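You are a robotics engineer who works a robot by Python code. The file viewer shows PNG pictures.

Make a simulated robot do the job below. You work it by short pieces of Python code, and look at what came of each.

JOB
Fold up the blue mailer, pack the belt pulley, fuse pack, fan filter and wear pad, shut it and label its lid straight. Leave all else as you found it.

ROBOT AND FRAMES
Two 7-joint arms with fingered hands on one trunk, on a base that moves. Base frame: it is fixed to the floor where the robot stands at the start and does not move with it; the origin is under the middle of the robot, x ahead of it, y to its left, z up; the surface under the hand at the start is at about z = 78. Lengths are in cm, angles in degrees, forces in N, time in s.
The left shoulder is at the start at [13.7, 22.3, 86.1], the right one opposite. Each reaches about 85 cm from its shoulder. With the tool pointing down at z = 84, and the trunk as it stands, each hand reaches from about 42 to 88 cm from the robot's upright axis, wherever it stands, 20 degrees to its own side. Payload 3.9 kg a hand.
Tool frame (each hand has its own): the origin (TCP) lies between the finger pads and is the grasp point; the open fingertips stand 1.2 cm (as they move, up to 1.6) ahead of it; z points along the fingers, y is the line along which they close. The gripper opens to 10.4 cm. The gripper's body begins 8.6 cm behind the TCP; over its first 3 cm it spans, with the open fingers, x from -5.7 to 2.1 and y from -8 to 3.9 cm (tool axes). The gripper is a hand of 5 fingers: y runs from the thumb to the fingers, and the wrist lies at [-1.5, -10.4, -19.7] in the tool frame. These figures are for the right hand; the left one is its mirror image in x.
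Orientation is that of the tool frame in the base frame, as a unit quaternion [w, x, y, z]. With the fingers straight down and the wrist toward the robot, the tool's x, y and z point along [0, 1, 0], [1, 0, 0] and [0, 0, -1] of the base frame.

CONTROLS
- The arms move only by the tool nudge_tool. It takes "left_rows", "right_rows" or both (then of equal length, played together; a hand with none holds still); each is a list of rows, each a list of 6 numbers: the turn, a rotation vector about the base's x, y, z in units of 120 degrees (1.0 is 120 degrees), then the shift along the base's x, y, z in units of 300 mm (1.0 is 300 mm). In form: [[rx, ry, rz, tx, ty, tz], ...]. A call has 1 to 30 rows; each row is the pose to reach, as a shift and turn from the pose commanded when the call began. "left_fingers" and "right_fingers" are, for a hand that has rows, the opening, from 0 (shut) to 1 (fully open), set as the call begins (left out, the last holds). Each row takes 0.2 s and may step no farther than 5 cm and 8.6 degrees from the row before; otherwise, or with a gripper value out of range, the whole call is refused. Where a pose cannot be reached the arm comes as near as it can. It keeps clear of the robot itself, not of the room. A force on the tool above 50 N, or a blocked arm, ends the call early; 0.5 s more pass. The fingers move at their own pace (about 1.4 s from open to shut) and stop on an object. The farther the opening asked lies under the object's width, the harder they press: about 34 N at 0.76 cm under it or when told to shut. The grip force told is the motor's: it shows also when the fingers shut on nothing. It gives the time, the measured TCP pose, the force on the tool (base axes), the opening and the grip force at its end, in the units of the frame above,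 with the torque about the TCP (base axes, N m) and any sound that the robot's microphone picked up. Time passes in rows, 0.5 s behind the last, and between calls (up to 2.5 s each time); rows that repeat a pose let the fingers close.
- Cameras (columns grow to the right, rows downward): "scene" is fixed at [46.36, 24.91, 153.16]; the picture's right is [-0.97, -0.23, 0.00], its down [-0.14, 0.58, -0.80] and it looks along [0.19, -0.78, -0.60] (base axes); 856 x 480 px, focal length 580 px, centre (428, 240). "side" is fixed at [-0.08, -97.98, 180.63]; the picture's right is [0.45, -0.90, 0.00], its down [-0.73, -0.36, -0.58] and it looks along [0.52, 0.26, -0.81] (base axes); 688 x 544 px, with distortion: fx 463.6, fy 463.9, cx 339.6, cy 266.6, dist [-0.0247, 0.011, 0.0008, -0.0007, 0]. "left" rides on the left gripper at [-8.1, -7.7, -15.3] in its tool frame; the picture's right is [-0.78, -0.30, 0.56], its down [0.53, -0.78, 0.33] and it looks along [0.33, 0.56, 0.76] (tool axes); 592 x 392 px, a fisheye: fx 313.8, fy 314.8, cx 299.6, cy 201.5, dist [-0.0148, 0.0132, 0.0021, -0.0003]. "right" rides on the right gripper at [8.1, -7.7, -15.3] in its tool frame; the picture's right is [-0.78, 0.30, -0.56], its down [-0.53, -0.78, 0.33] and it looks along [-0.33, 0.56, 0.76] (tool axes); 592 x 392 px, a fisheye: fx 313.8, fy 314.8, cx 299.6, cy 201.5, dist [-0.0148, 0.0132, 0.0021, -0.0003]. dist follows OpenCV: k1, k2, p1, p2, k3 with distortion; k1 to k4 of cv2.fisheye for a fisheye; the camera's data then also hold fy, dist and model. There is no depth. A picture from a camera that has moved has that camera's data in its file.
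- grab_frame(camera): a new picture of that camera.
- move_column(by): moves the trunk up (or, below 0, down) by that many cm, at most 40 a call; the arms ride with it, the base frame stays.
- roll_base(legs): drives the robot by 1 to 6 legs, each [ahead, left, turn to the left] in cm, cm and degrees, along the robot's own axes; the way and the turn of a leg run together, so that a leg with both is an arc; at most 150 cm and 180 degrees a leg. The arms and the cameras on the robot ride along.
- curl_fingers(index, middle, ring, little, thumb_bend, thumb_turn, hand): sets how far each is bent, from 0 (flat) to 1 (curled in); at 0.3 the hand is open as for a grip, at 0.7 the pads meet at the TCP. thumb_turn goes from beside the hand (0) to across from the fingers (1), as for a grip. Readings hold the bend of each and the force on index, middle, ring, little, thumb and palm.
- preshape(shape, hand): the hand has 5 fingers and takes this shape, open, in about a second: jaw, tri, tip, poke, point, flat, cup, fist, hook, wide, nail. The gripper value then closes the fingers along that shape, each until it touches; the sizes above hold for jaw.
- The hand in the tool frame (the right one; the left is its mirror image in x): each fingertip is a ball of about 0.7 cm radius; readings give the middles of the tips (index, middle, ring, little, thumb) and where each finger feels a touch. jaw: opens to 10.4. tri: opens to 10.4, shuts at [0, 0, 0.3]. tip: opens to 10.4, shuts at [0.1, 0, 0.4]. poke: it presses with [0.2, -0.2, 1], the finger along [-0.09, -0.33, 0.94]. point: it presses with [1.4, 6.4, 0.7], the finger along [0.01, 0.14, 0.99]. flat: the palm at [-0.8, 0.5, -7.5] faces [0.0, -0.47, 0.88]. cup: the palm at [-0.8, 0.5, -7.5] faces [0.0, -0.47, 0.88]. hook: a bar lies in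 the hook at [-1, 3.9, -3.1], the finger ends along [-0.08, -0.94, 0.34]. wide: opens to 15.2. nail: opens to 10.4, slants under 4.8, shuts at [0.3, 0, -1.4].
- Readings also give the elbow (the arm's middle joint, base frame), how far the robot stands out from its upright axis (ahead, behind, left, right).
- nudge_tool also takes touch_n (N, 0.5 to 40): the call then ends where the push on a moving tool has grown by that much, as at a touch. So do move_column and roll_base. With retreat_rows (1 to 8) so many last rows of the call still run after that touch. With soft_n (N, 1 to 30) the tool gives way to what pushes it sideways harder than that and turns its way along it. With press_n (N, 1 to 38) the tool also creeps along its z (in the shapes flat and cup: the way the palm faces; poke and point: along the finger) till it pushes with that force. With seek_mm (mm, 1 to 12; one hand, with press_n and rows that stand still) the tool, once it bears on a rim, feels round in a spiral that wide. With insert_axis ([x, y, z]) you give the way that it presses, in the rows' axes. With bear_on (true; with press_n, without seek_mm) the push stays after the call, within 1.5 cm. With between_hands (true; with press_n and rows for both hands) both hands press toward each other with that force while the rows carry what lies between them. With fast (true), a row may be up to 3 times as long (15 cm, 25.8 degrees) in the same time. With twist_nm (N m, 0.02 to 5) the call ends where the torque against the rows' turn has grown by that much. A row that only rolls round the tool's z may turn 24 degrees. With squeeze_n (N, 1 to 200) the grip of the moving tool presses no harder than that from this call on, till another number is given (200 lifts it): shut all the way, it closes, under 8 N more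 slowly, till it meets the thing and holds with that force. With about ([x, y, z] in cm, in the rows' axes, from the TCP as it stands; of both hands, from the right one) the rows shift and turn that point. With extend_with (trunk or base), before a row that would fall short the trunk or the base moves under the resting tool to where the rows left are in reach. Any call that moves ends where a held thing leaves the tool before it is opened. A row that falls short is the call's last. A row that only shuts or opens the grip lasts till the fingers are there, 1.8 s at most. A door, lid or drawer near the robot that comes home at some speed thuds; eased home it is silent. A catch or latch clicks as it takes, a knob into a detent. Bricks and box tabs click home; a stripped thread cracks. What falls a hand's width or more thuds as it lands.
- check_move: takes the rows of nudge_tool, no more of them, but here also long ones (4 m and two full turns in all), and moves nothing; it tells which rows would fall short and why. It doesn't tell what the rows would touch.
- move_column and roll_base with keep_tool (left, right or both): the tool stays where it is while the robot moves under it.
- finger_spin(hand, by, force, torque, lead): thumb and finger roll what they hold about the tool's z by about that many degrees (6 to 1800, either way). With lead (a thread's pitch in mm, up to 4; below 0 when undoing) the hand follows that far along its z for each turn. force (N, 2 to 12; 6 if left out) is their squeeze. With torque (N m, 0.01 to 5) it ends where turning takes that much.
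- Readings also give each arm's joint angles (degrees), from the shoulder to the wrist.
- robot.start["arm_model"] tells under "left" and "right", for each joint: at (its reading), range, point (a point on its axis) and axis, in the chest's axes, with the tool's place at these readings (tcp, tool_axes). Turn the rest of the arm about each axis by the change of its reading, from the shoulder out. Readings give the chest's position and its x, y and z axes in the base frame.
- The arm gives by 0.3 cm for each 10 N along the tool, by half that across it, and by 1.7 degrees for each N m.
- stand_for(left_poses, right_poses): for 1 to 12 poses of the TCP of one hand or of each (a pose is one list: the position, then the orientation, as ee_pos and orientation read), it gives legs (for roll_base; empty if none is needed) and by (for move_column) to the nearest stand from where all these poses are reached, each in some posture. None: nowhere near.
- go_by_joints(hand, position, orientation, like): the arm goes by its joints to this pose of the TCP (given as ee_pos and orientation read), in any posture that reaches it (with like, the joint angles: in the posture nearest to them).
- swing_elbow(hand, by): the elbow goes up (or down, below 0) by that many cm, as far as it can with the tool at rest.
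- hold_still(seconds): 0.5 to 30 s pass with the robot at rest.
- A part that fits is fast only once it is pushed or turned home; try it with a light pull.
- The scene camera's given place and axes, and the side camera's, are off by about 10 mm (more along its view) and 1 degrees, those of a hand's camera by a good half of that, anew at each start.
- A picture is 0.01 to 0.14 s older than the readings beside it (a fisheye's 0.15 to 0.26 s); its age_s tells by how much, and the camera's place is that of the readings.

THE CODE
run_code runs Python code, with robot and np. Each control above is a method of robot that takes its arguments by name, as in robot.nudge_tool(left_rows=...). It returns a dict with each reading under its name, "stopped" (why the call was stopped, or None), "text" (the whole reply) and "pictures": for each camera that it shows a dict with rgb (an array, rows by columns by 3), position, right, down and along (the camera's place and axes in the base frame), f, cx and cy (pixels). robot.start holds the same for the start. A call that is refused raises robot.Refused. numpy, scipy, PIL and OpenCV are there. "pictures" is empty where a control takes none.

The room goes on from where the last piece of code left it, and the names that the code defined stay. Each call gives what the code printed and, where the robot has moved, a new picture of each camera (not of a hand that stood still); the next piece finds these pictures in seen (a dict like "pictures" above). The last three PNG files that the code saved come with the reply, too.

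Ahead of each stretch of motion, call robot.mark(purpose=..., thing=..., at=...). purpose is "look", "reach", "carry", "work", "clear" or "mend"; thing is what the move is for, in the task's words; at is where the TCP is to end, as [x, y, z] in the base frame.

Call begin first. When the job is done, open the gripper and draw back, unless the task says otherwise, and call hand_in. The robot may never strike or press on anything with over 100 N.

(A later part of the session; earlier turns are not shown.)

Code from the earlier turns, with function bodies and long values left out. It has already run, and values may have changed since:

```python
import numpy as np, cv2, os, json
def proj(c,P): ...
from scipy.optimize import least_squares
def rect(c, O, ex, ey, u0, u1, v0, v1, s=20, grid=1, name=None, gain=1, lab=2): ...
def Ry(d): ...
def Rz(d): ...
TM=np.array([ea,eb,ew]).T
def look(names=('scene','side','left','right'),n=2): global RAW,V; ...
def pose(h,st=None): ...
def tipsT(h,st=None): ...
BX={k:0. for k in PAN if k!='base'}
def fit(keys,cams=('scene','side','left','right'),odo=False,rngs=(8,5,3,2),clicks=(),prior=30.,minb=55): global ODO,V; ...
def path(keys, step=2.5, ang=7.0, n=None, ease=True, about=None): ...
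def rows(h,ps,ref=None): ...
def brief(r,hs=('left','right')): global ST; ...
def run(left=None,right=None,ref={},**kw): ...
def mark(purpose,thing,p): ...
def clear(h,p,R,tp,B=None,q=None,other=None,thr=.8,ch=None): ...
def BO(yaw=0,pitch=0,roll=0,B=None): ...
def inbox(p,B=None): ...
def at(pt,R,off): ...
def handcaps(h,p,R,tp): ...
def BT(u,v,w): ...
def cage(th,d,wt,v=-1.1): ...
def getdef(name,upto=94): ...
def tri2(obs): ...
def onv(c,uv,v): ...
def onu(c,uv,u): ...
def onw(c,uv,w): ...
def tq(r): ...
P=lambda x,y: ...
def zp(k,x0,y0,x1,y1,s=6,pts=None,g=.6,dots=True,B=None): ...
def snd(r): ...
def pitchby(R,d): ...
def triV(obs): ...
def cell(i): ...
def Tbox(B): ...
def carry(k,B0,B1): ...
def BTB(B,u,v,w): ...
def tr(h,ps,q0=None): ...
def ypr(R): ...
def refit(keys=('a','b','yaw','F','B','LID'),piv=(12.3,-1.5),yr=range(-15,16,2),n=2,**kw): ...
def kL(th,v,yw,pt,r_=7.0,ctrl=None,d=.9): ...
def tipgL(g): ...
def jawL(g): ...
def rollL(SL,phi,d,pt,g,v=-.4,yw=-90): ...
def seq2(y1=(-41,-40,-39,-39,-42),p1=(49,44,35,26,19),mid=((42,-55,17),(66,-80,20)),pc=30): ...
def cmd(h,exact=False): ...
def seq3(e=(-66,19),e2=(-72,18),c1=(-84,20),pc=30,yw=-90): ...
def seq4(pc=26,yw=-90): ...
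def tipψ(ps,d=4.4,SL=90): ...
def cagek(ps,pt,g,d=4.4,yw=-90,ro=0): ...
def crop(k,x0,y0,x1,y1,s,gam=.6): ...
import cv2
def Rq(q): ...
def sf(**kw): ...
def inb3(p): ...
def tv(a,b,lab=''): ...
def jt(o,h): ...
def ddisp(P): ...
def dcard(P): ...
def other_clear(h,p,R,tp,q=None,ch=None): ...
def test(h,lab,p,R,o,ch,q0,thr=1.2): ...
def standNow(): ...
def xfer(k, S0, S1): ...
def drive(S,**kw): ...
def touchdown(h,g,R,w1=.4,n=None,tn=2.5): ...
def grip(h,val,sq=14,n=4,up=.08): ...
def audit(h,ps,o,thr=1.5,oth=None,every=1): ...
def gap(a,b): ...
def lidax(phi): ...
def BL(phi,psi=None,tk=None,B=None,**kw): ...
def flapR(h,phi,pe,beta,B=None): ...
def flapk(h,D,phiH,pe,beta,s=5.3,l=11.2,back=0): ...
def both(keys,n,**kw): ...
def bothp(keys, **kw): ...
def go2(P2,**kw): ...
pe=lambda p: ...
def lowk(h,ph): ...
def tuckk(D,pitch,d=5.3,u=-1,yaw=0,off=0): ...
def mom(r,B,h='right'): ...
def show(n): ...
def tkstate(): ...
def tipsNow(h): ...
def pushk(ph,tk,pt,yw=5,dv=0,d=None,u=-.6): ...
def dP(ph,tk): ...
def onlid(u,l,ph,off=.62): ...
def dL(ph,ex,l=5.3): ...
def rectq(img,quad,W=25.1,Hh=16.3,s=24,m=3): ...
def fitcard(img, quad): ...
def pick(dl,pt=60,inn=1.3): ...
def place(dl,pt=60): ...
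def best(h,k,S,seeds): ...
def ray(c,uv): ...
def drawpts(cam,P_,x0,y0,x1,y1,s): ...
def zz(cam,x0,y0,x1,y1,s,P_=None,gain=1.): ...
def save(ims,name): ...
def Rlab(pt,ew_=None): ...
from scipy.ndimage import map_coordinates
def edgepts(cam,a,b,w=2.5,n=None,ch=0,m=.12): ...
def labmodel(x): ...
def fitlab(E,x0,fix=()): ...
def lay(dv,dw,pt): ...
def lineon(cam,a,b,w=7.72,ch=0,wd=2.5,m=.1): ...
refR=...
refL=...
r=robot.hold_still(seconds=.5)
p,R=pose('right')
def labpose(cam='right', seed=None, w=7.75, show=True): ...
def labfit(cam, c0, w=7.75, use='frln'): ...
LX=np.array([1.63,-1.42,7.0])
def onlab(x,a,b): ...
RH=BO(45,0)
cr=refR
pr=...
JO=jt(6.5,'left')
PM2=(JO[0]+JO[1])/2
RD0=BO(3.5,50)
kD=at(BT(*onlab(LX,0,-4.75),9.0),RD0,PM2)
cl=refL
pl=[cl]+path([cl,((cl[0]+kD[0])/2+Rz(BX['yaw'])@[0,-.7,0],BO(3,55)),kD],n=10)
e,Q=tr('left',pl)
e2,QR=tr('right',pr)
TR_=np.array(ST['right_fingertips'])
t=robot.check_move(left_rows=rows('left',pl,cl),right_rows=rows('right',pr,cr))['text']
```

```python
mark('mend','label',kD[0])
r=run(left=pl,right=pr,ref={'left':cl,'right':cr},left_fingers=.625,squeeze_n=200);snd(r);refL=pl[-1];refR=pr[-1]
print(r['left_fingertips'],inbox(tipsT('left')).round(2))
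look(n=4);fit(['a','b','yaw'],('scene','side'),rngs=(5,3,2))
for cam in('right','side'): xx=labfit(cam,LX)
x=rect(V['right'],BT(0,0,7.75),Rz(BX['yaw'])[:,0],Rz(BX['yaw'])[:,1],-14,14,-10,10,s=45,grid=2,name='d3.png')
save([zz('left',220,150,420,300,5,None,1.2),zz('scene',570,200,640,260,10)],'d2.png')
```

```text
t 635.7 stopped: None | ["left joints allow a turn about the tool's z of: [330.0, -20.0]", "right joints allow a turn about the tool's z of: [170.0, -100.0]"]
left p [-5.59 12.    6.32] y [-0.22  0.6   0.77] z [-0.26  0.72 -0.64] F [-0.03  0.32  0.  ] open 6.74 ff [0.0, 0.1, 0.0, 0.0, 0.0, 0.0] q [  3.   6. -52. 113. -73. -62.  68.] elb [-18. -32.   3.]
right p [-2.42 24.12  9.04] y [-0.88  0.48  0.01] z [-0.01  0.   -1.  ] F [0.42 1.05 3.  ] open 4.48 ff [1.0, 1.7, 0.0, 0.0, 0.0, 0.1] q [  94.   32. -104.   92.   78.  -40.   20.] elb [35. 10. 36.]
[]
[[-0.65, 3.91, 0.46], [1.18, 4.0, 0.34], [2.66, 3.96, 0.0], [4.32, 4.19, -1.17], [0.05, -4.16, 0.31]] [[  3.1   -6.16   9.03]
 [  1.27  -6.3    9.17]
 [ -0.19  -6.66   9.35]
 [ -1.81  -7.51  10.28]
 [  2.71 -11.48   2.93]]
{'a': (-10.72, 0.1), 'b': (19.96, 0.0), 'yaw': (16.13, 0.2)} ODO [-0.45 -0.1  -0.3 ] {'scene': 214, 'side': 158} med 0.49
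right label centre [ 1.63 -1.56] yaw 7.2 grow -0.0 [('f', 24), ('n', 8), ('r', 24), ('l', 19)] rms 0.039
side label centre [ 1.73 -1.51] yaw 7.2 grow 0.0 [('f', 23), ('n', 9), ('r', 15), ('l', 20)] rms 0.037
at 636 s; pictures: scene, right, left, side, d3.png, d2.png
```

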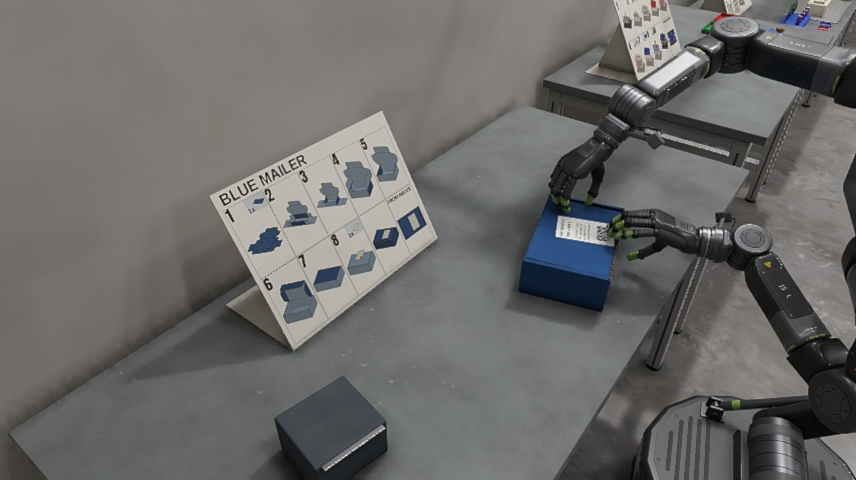

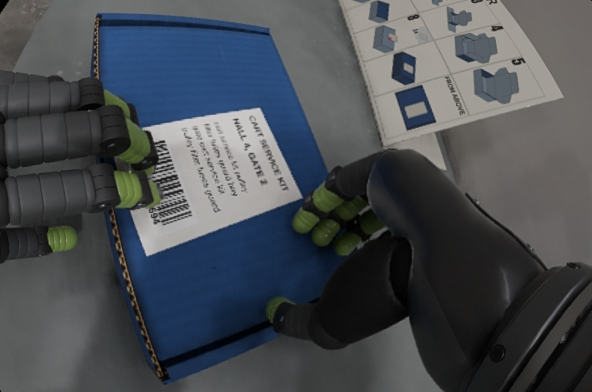

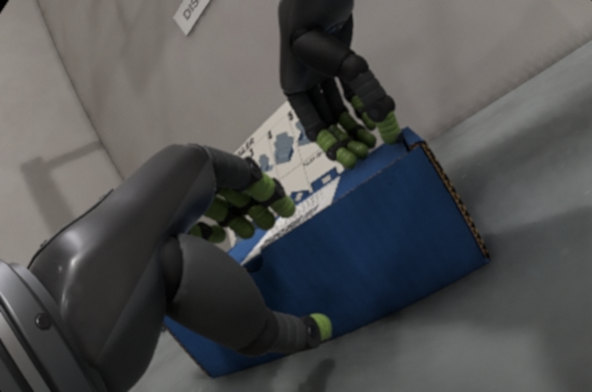

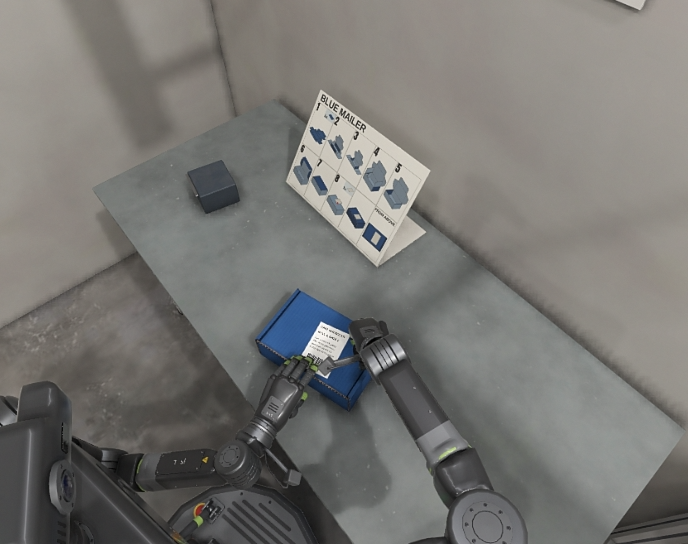

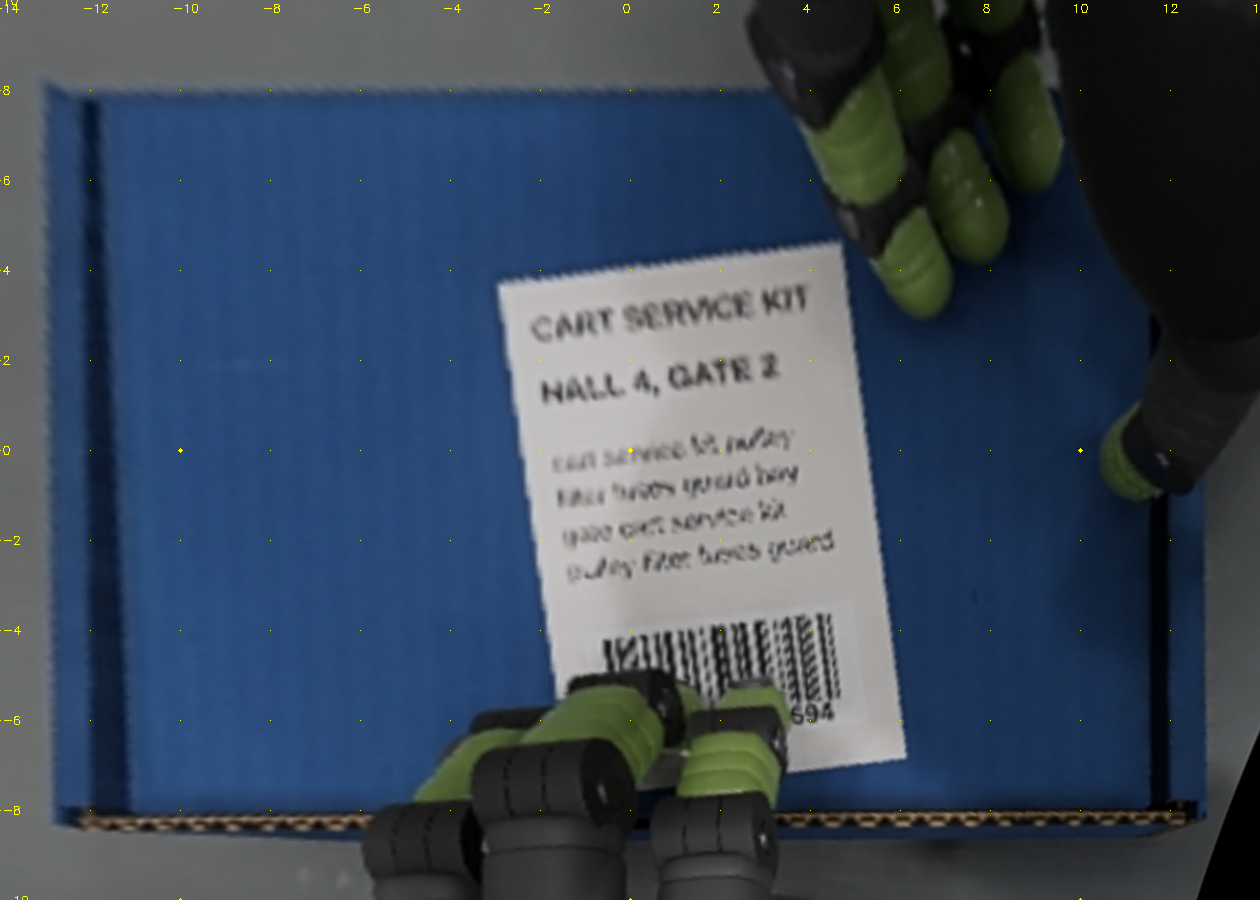

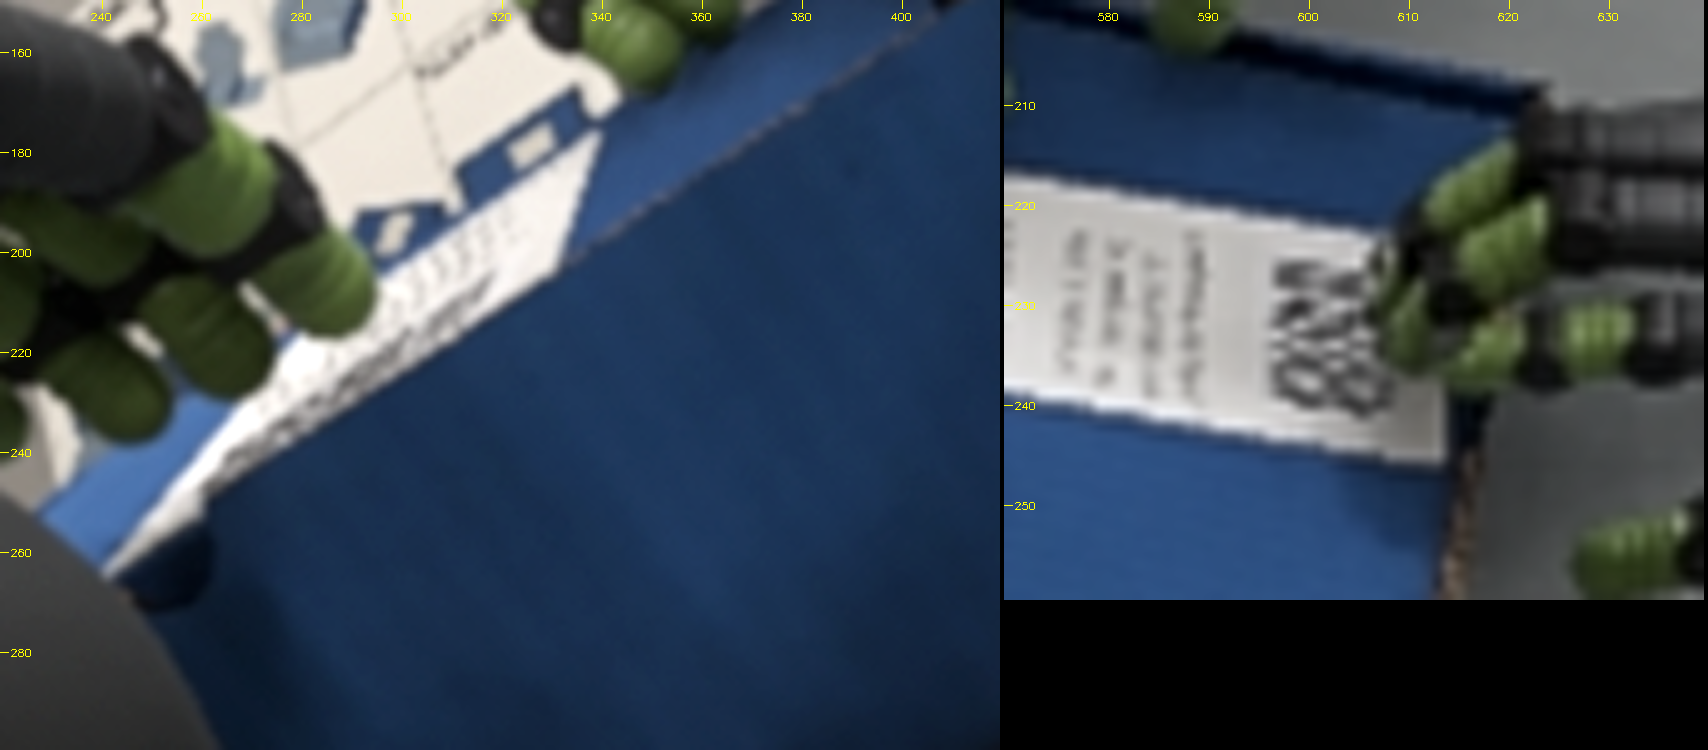

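```python
JO=np.array(ST['left_fingertips']);PM2=(JO[0]+JO[1])/2;cP=refL[0]+refL[1]@PM2
R1=Rz(BX['yaw'])@Ry(-3)@Rz(-BX['yaw'])@refL[1];print(((JO[:3]-PM2)@R1.T)[:,2].round(2))
ds=[.15]+list(np.arange(.24,1.0,.06));pl=[(cP+Rz(BX['yaw'])@[0,.1,-d]-R1@PM2,R1) for d in ds]
r=run(left=pl,ref={'left':refL},touch_n=1.2);snd(r);print(inbox(tipsT('left')).round(2),r.get('left_touch'),r['right_finger forces'])
```

```text
[-0.03  0.03  0.14]
t 639.1 stopped: stopped in row 14 (left hand): the force on the tool changed by as much as was asked; the commanded pose now lies on the row's line, as far along as the tool got | ["left joints allow a turn about the tool's z of: [330.0, -20.0]", "stopped in row 14 (left hand): the force on the tool changed by as much as was asked; the commanded pose now lies on the row's line, as far along as the tool got"]
left p [-5.39 12.12  5.55] y [-0.26  0.59  0.76] z [-0.22  0.73 -0.64] F [0.31 0.79 0.7 ] open 6.81 ff [0.2, 0.8, 0.1, 0.0, 0.1, 0.0] q [  3.   6. -53. 112. -73. -62.  72.] elb [-19. -32.   4.]
["stopped in row 14 (left hand): the force on the tool changed by as much as was asked; the commanded pose now lies on the row's line, as far along as the tool got"]
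[[  3.19  -6.17   8.35]
 [  1.55  -6.27   8.3 ]
 [ -0.03  -6.64   8.42]
 [ -1.69  -7.49   9.26]
 [  3.24 -11.44   2.17]] [None, [1.05, 3.52, 0.73], None, None, None] [0.0, 1.3, 0.0, 0.1, 0.0, 0.0]
at 639 s; pictures: scene, left, side
```

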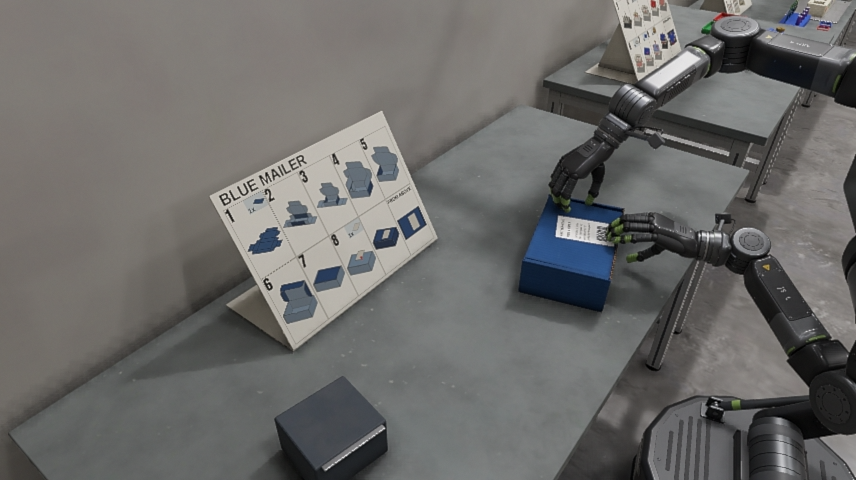

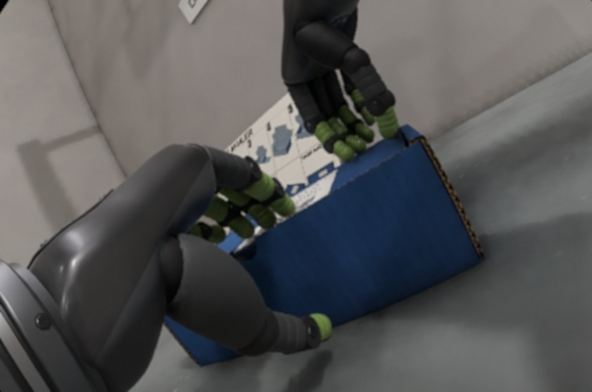

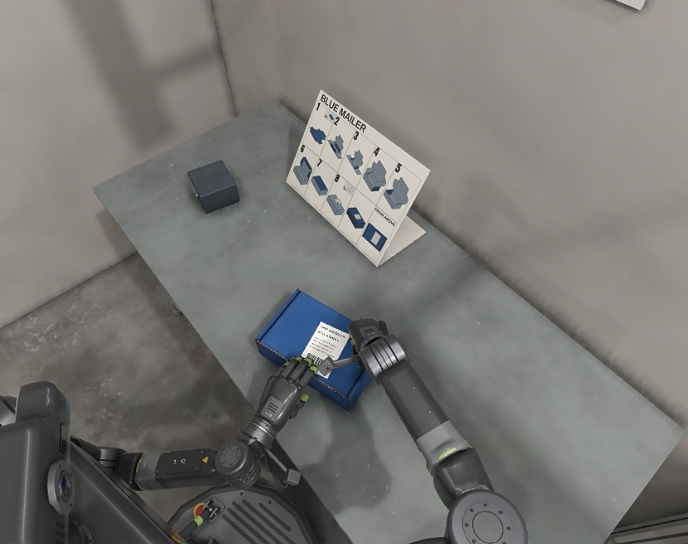

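```python
LX=np.array([1.68,-1.52,7.2]);LT=np.array([2.0,0,0.])
def withlab(k,x0,x1,dw=0):
    Q=Rz(x1[2]-x0[2]);a=BT(x0[0],x0[1],0);b=BT(x1[0],x1[1],0);return (Q@(k[0]-a)+b+[0,0,dw],Q@k[1])
cl=cmd('left');cr=cmd('right');p0=pose('left');print(inbox(cl[0]),inbox(p0[0]))
pl=[withlab(cl,LX,LX,-.08)]+[withlab(cl,LX,LX+(LT-LX)*s,-.1) for s in(.05,.15,.3,.48,.66,.82,.94,1)]
pr=[(cr[0]+[0,0,-.25],cr[1])]*len(pl)
print(inbox(pl[-1][0]+JO@pl[-1][1].T).round(2))
mark('mend','label',pl[-1][0])
r=run(left=pl,right=pr,ref={'left':cl,'right':cr});snd(r);refL=pl[-1];refR=pr[-1];print(inbox(tipsT('left')).round(2),r.get('left_touch'))
look(n=4);fit(['a','b','yaw'],('scene','side'),rngs=(5,3,2))
x=rect(V['right'],BT(0,0,7.75),Rz(BX['yaw'])[:,0],Rz(BX['yaw'])[:,1],-14,14,-10,10,s=45,grid=2,name='d3.png')
for cam in('right','side'):
    for g in(LT,LX):
        try: xx=labfit(cam,g)
        except Exception as e: print(e)
```

```text
[ 2.95 -9.01  5.55] [ 2.95 -9.01  5.55]
[[  3.    -4.76   8.18]
 [  1.17  -4.67   8.22]
 [ -0.34  -4.87   8.32]
 [ -2.09  -5.5    9.16]
 [  2.31 -10.04   2.07]]
t 641.3 stopped: None | ["left joints allow a turn about the tool's z of: [260.0, -30.0]", "right joints allow a turn about the tool's z of: [180.0, -100.0]"]
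left p [-6.4  13.45  5.6 ] y [-0.18  0.62  0.77] z [-0.14  0.76 -0.64] F [ 0.27 -1.63  3.8 ] open 6.81 ff [0.7, 3.1, 0.1, 0.0, 0.0, 0.1] q [  5.  12. -51. 114. -66. -55.  72.] elb [-22. -31.   4.]
right p [-2.49 24.03  9.03] y [-0.88  0.48  0.01] z [-0.01  0.01 -1.  ] F [0.92 1.16 1.8 ] open 4.42 ff [0.0, 3.1, 0.0, 0.1, 0.0, 0.0] q [  94.   32. -104.   92.   77.  -40.   20.] elb [35. 10. 36.]
[]
[[ 2.95 -4.67  8.41]
 [ 1.31 -4.57  8.37]
 [-0.3  -4.74  8.5 ]
 [-2.05 -5.38  9.34]
 [ 2.32 -9.89  2.21]] [[-0.48, 3.47, 0.84], [1.4, 3.79, 1.04], None, None, None]
{'a': (-10.72, 0.1), 'b': (19.98, 0.0), 'yaw': (16.16, 0.2)} ODO [-0.45 -0.1  -0.3 ] {'scene': 217, 'side': 154} med 0.49
matmul: Input operand 1 has a mismatch in its core dimension 0, with gufunc signature (n?,k),(k,m?)->(n?,m?) (size 4 is different from 0)
right label centre [ 1.84 -1.39] yaw 7.02 grow 0.04 [('f', 24), ('n', 11), ('r', 24), ('l', 16)] rms 0.041
side label centre [ 1.4  33.65] yaw 7.6 grow -0.0 [('f', 0), ('n', 0), ('r', 0), ('l', 9)] rms 0.025
side label centre [ 1.71 -1.54] yaw 7.02 grow 0.01 [('f', 22), ('n', 11), ('r', 14), ('l', 16)] rms 0.037
at 641 s; pictures: scene, left, side, d3.png
```

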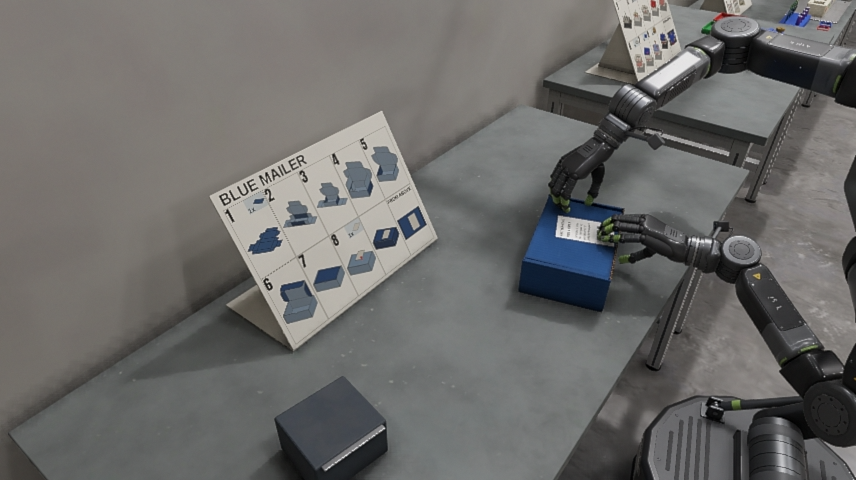

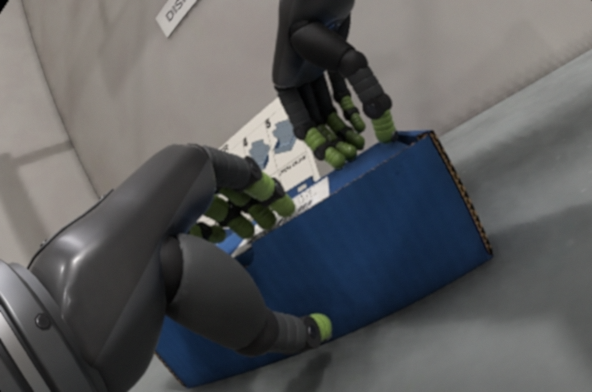

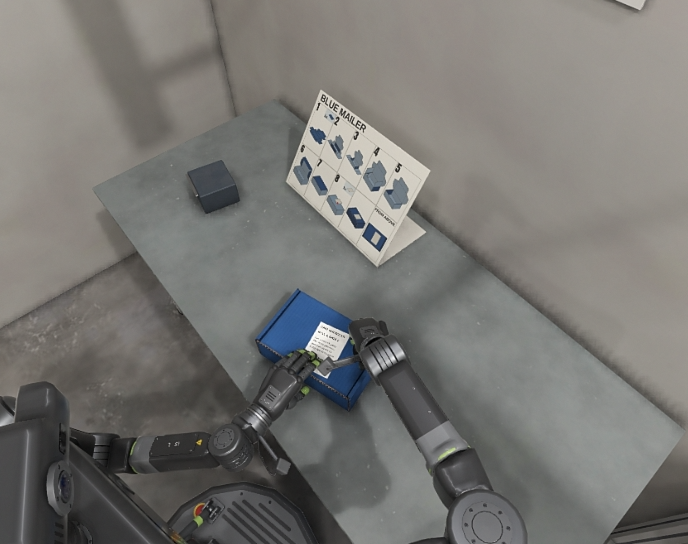

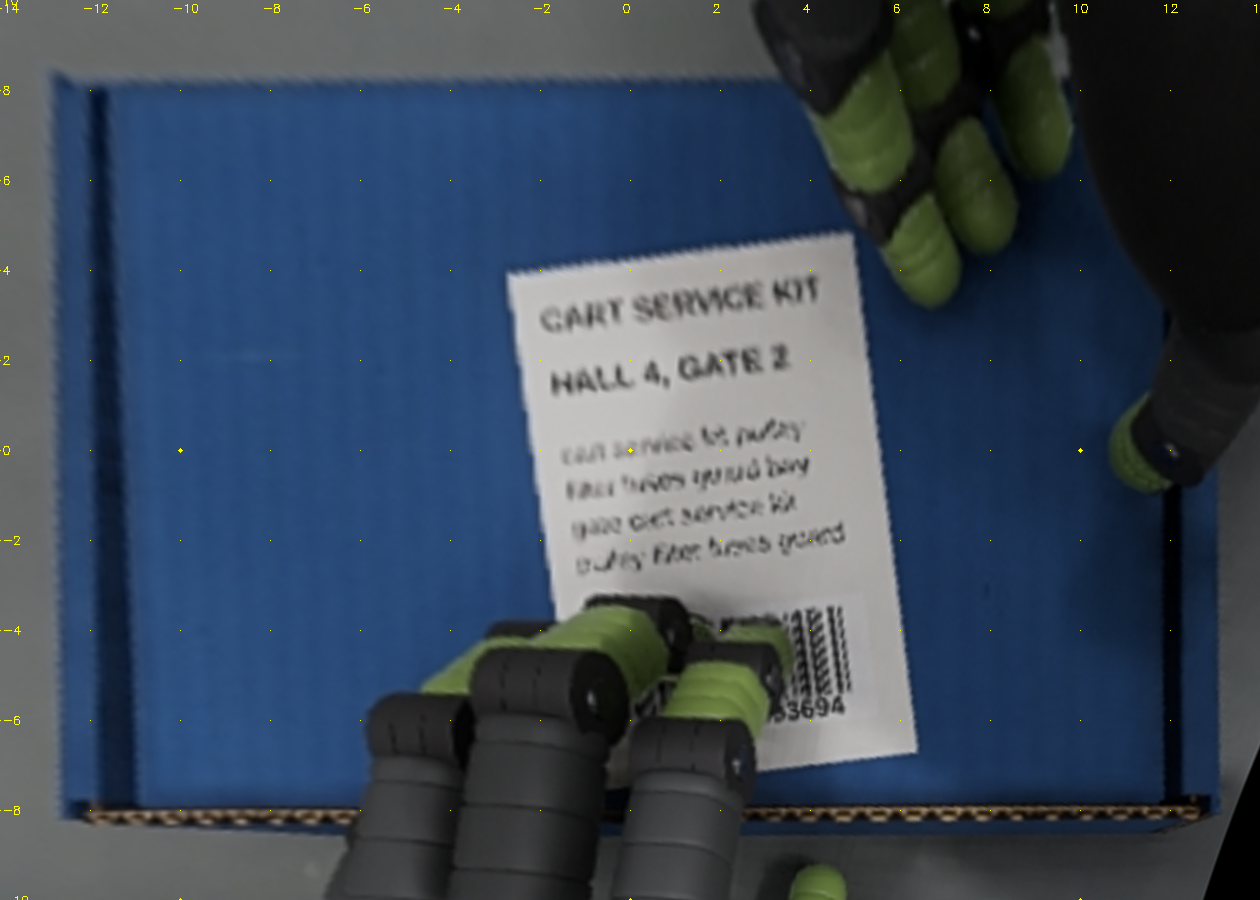

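```python
r=robot.curl_fingers(hand='left',index=.22,middle=.22,ring=.24,little=.2,thumb_turn=.4);brief(r);print(r['left_fingertips'],r['left_bend'])
JO=tipsNow('left');print(JO.round(1),inbox(pose('left')[0]+JO@pose('left')[1].T).round(1))
```

```text
t 642.5 stopped: None | []
left p [-6.43 13.3   5.34] y [-0.18  0.62  0.76] z [-0.13  0.75 -0.64] F [-0.81 -0.13 -0.3 ] open 10.29 ff [0.0, 0.0, 0.0, 0.0, 0.1, 0.1] q [  5.  12. -51. 114. -65. -55.  72.] elb [-22. -31.   4.]
right p [-2.53 24.05  8.99] y [-0.88  0.48  0.01] z [-0.01  0.   -1.  ] F [ 0.74 -0.45  2.5 ] open 4.45 ff [0.2, 3.0, 0.1, 0.0, 0.1, 0.1] q [  94.   32. -104.   92.   78.  -40.   20.] elb [35. 10. 36.]
[[-0.65, 7.03, -0.33], [1.04, 7.29, 0.09], [2.71, 6.79, -0.32], [4.57, 6.18, -2.29], [-4.59, -4.01, -0.5]] [0.23, 0.22, 0.24, 0.22, 0.4, 0.78]
[[-0.7  7.1 -0.2]
 [ 1.1  7.4  0.2]
 [ 2.8  6.9 -0.3]
 [ 4.7  6.3 -2.2]
 [-4.6 -4.  -0.4]] [[  3.   -3.3  10.9]
 [  1.2  -2.6  10.8]
 [ -0.5  -3.2  10.6]
 [ -2.6  -5.   11.3]
 [  6.8 -10.8   2.8]]
at 643 s; pictures: scene, left, side
```

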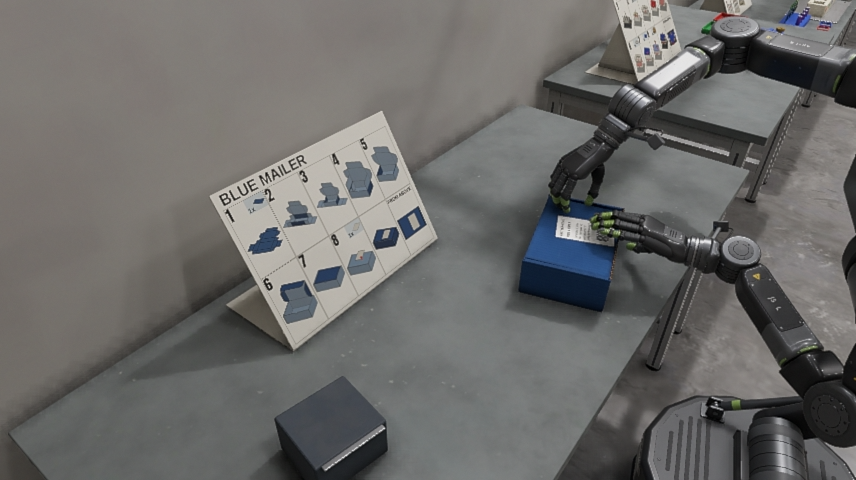

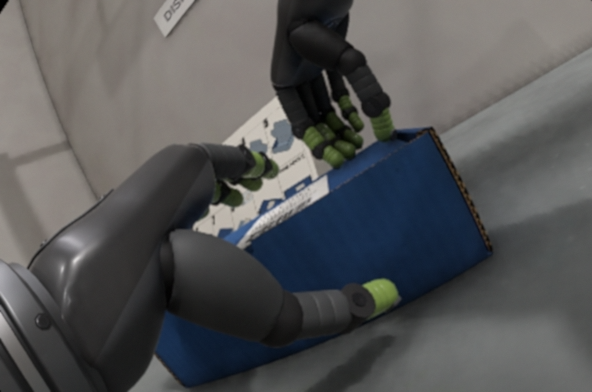

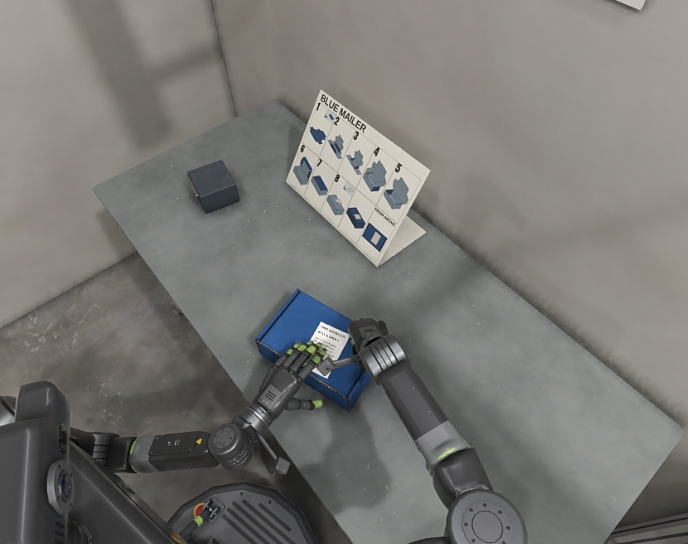

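```python
r=robot.hold_still(seconds=.5);brief(r);print(r['left_fingertips'],r['left_bend'])
JO=np.array(r['left_fingertips']);print(inbox(pose('left')[0]+JO@pose('left')[1].T).round(1))
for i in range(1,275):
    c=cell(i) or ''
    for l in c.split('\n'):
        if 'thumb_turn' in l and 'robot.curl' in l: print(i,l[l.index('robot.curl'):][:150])
```

```text
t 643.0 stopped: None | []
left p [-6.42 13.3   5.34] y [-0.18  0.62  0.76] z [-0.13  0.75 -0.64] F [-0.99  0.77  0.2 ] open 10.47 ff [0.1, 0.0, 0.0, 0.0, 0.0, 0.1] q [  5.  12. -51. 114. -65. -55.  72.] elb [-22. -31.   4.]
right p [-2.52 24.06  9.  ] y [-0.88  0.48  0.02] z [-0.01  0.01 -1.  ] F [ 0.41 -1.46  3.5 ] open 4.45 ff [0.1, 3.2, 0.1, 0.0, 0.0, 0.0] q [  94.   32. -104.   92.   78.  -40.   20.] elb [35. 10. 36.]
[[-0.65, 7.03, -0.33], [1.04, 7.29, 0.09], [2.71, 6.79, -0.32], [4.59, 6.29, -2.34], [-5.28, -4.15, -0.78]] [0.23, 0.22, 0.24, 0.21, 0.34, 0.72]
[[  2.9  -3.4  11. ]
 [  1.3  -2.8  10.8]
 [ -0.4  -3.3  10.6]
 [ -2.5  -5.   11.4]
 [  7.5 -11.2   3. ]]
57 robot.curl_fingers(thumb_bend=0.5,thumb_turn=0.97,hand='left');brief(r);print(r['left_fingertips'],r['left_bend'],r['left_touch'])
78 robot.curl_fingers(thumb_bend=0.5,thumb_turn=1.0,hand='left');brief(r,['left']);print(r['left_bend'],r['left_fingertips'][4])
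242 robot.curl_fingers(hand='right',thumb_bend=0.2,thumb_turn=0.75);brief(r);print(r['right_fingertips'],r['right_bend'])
at 643 s; pictures: scene, side
```

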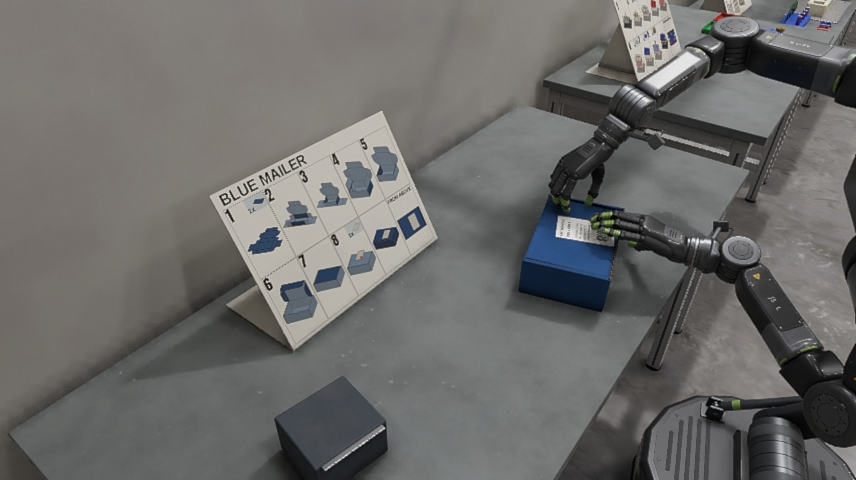

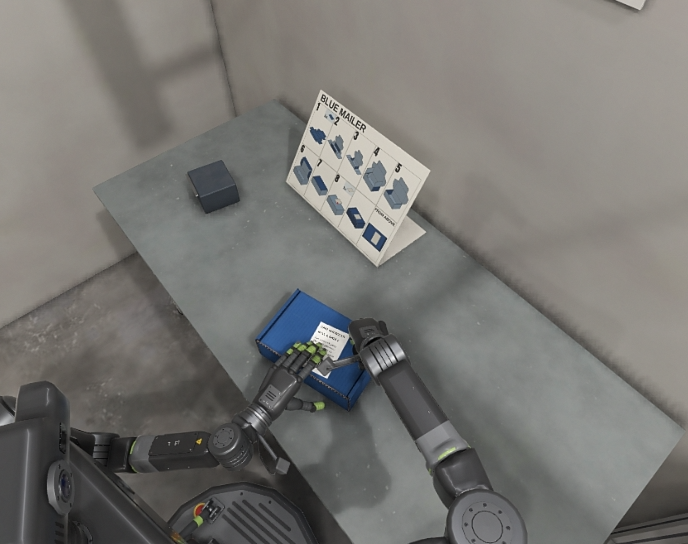

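```python
r=robot.curl_fingers(hand='left',thumb_turn=0,thumb_bend=.5);brief(r,['left']);print(r['left_fingertips'],r['left_bend'])
JO=np.array(r['left_fingertips']);print(inbox(pose('left')[0]+JO@pose('left')[1].T).round(1))
```

```text
t 644.4 stopped: None | []
left p [-6.41 13.3   5.35] y [-0.18  0.62  0.76] z [-0.13  0.75 -0.64] F [-0.3  0.2 -0.1] open 10.24 ff [0.0, 0.1, 0.1, 0.0, 0.1, 0.0] q [  5.  12. -51. 114. -65. -55.  72.] elb [-22. -31.   4.]
[[-0.65, 7.03, -0.33], [1.04, 7.29, 0.09], [2.71, 6.79, -0.32], [4.59, 6.29, -2.34], [-6.42, -3.14, -1.54]] [0.23, 0.22, 0.24, 0.21, 0.36, 0.65]
[[  2.9  -3.4  11. ]
 [  1.3  -2.8  10.8]
 [ -0.4  -3.3  10.6]
 [ -2.5  -5.   11.4]
 [  8.5 -11.2   4.3]]
at 644 s; pictures: scene, side
```

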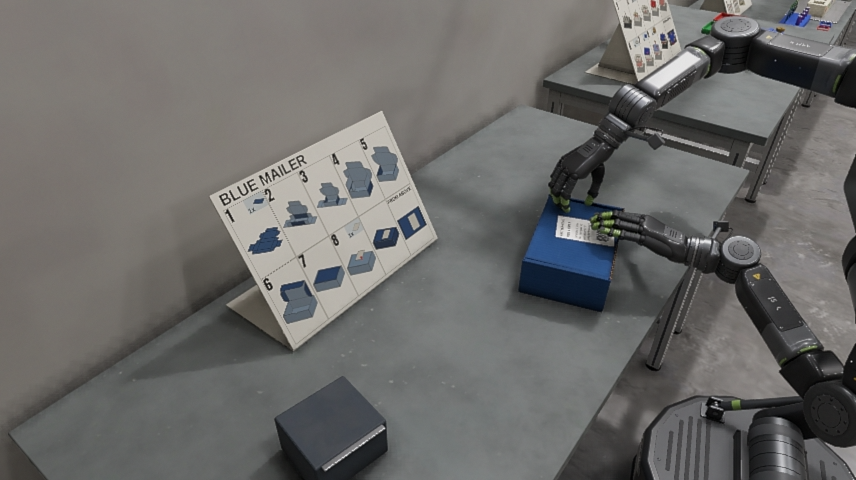

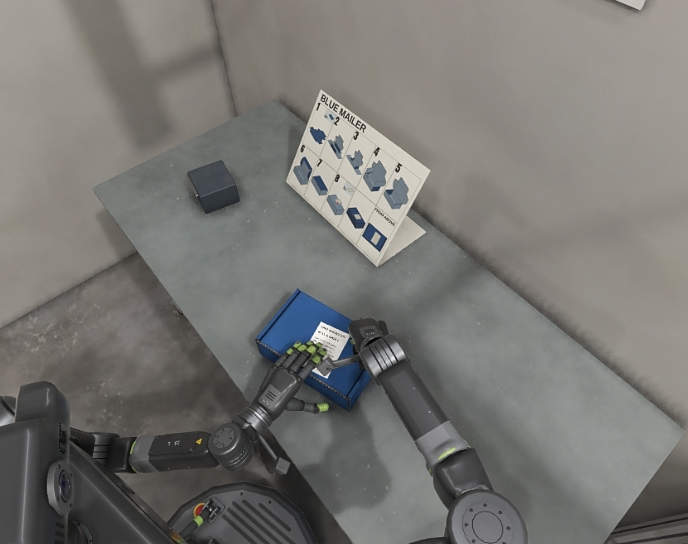

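```python
LX=np.array([1.70,-1.52,7.1]);PM3=JO[:3].mean(0)
R1=Rz(BX['yaw'])@Ry(-1)@Rz(-BX['yaw'])@BO(1,44);print(((JO-PM3)@R1.T@Rz(BX['yaw'])).round(2))
cl=refL;cr=refR;k0=at(BT(*onlab(LX,0,-4.2),8.35),R1,PM3)
def about_far(yaw,du=0,dv=0):
    f=onlab(LX,0,3.83);return np.r_[f+Rz(yaw)[:2,:2]@[0,-3.83]+[du,dv],yaw]
dn=lambda k,d:(k[0]-[0,0,d],k[1])
pl=path([cl,dn(k0,-1.0),dn(k0,-.2)],n=5,ease=False)+[dn(k0,.25),dn(k0,.6),dn(k0,.85)]+[withlab(dn(k0,.85),LX,about_far(y)) for y in(6.5,5.3,3.8,2.3,1,0,0)]
pr=[dn(cr,d) for d in(.2,.45,.7,.9,1.0)]
e,Q=tr('left',pl)
for i in(2,7,len(pl)-1): print(inbox(pl[i][0]).round(1),Q[i].round(),clear('left',*pl[i],JO,BX,Q[i],handcaps('right',*cr,TR_),1.2))
t=robot.check_move(left_rows=rows('left',pl,cl))['text'];print(t[:60])
def report():
    look(n=4);fit(['a','b','yaw'],('scene','side'),rngs=(5,3,2))
    rect(V['right'],BT(0,0,7.75),Rz(BX['yaw'])[:,0],Rz(BX['yaw'])[:,1],-14,14,-10,10,s=45,grid=2,name='d3.png')
if t.startswith('every'):
    mark('mend','label',pl[-1][0])
    r=run(left=pl,right=pr,ref={'left':cl,'right':cr});snd(r);refL=pl[-1];refR=pr[-1];print(inbox(tipsT('left')).round(2),r.get('left_touch'),r['left_fingertips'],r.get('left_mean force'))
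    print('cmd tips',inbox(refL[0]+JO@refL[1].T).round(2)[:3]);report()
```

```text
[[ 1.68 -0.07  0.13]
 [-0.01  0.37 -0.02]
 [-1.67 -0.3  -0.1 ]
 [-3.54 -2.09  0.97]
 [ 7.7  -8.13 -5.96]]
[  3.3 -10.4   4.8] [  3.   8. -53. 115. -66. -62.  66.] {}
[  3.4 -10.6   2.5] [  3.   8. -55. 112. -67. -63.  69.] {'f3/F': 0.1, 'f0/F': 0.3, 'f2/F': 0.1, 'f1/F': 0.0, 'f3/LID': 0.1, 'f0/LID': -0.7, 'f2/LID': -0.7, 'f1/LID': -0.7, 'f3/TK': 0.1, 'f0/TK': 0.1, 'f2/TK': -0.3, 'f1/TK': -0.2, 'th/table': 0.7}
[  1.8 -10.8   2.5] [  4.  16. -54. 117. -60. -57.  69.] {'f3/F': 0.3, 'f0/F': 0.2, 'f2/F': 0.2, 'f1/F': -0.0, 'f3/LID': 0.1, 'f0/LID': -0.7, 'f2/LID': -0.7, 'f1/LID': -0.7, 'f3/TK': 0.1, 'f0/TK': -0.0, 'f2/TK': -0.2, 'f1/TK': -0.2, 'th/table': 0.7}
every row is in reach
left fingertips at the last pose, as n
t 647.9 stopped: None | ["left joints allow a turn about the tool's z of: [320.0, -30.0]", "right joints allow a turn about the tool's z of: [170.0, -100.0]"]
left p [-5.9  10.11  3.08] y [-0.13  0.69  0.71] z [-0.11  0.7  -0.7 ] F [ 1.11  1.46 10.  ] open 12.42 ff [0.2, 6.1, 3.6, 0.0, 0.0, 0.1] q [  2.  15. -52. 117. -62. -55.  68.] elb [-24. -34.   4.]
right p [-2.78 24.22  8.87] y [-0.88  0.47  0.03] z [-0.03  0.02 -1.  ] F [-1.29 -0.55 15.8 ] open 3.74 ff [4.5, 6.3, 0.1, 0.0, 5.8, 0.1] q [  94.   32. -104.   92.   77.  -39.   20.] elb [35. 10. 36.]
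[]
[[  2.99  -6.21   8.32]
 [  1.36  -5.41   8.12]
 [ -0.36  -6.     8.11]
 [ -2.44  -7.59   9.33]
 [ 11.29 -17.44   7.81]] [None, [1.08, 6.84, 0.47], [2.82, 6.59, 0.08], None, None] [[-0.65, 7.03, -0.33], [1.06, 7.33, 0.23], [2.71, 6.79, -0.32], [4.59, 6.4, -2.48], [-10.13, -0.6, -7.2]] None
cmd tips [[ 2.89 -6.03  7.63]
 [ 1.26 -5.38  7.48]
 [-0.47 -5.84  7.4 ]]
{'a': (-10.74, 0.0), 'b': (19.99, 0.0), 'yaw': (16.21, 0.2)} ODO [-0.45 -0.1  -0.3 ] {'scene': 218, 'side': 156} med 0.46
at 648 s; pictures: scene, right, left, side, d3.png
```

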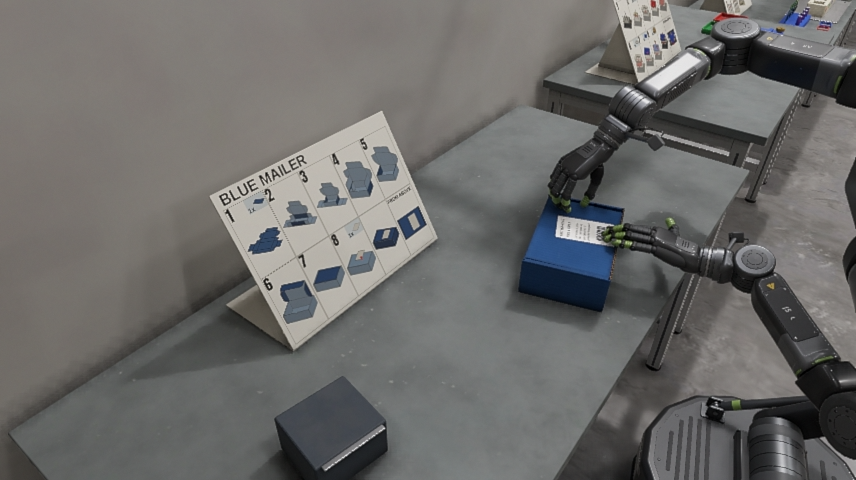

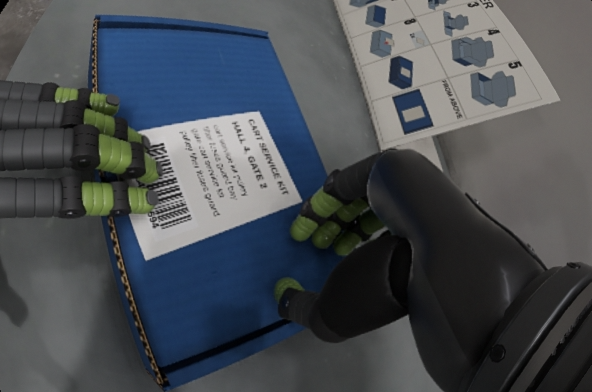

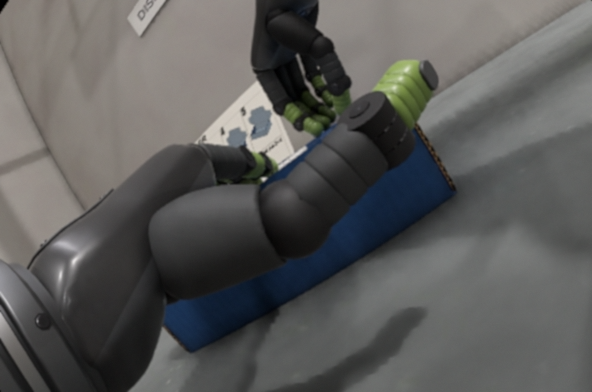

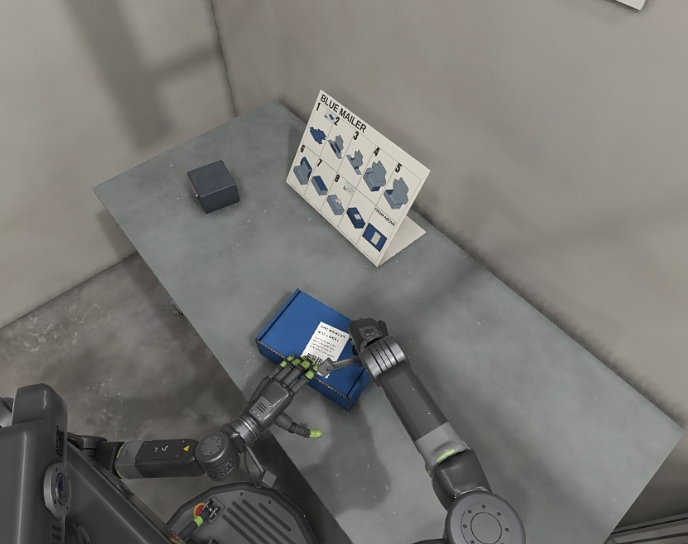

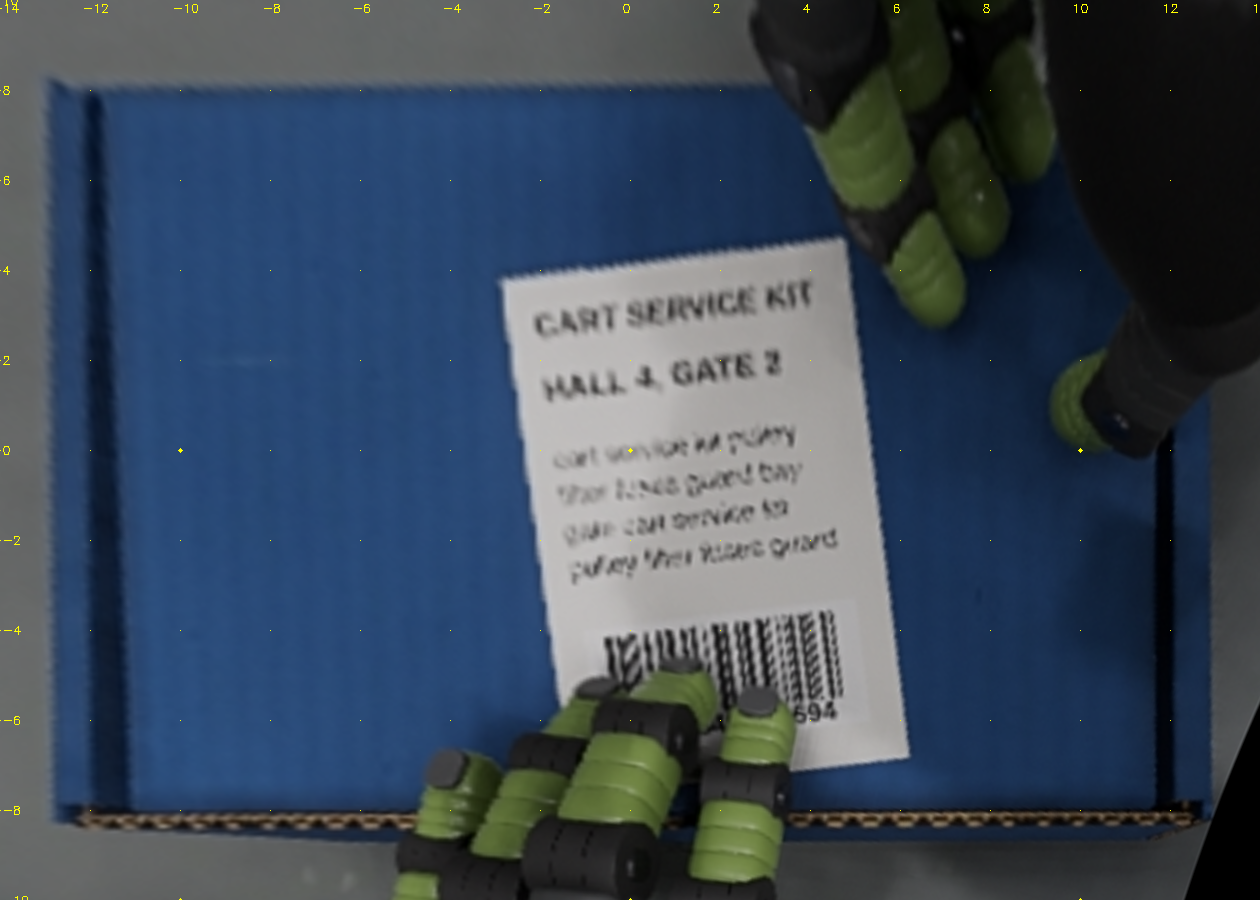

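```python
r=robot.hold_still(seconds=1.0);brief(r);print([k for k in r if 'force' in k]);print(r['text'][:900])
print((TM.T@np.array(r['left_wrist_force']))@Rz(BX['yaw']),inbox(tipsT('left')).round(2)[:3])
```

```text
t 649.1 stopped: None | []
left p [-5.92 10.09  3.14] y [-0.13  0.69  0.71] z [-0.12  0.7  -0.7 ] F [1.84 0.03 8.6 ] open 12.42 ff [2.6, 5.7, 0.9, 0.0, 0.0, 0.0] q [  2.  15. -52. 117. -62. -55.  68.] elb [-24. -34.   4.]
right p [-2.67 24.06  9.01] y [-0.88  0.48  0.02] z [-0.02  0.01 -1.  ] F [-1.1   0.29 18.4 ] open 4.84 ff [2.5, 3.2, 0.1, 0.0, 13.7, 0.1] q [  94.   32. -104.   92.   77.  -39.   20.] elb [35. 10. 36.]
['left_wrist_force', 'left_mean force', 'left_finger_force', 'left_finger forces', 'right_wrist_force', 'right_mean force', 'right_finger_force', 'right_finger forces']
time_s: 649.1
left_ee_pos: [27.94, -73.97, 81.32]
left_orientation: [0.305, 0.72, 0.576, 0.236]
left_wrist_force: [-0.7, -1.7, 8.6]
left_mean force: [0.2, -1.92, 10.0]
left_moment: [0.05, -0.47, -0.06]
left_opening: 12.42
left_finger_force: 4.5
left_shape: fingers
left_bend: [0.21, 0.21, 0.23, 0.18, 0.39, 0.11]
left_finger forces: [2.6, 5.7, 0.9, 0.0, 0.0, 0.0]
left_fingertips: [[-0.7, 6.98, -0.22], [1.06, 7.33, 0.23], [2.94, 6.95, -0.35], [4.59, 6.4, -2.48], [-10.13, -0.6, -7.2]]
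left_touch: [[-0.72, 6.63, 0.3], [1.14, 7.02, 0.53], [2.82, 6.61, 0.11], -, -]
left_joint angles: [1.9, 14.9, -52.3, 117.0, -62.0, -55.3, 67.6]
left_elbow: [-5.63, -40.56, 82.21]
right_ee_pos: [39.53, -82.42, 87.19]
right_orientation: [0.005, 0.435, 0.9, 0.01]
right_wrist_force: [0.7, 0.9, 18.4]
right_mean force: [-0.4, 0.47, 17.42]
right_moment: [-0.14, 0.25, -0.05]
right_opening: 4.84
right_finger_force: 0.0

[ 1.77 -0.48  8.6 ] [[ 3.01 -6.21  8.27]
 [ 1.32 -5.46  8.18]
 [-0.62 -5.93  8.3 ]]
at 649 s; pictures: scene, right, side
```

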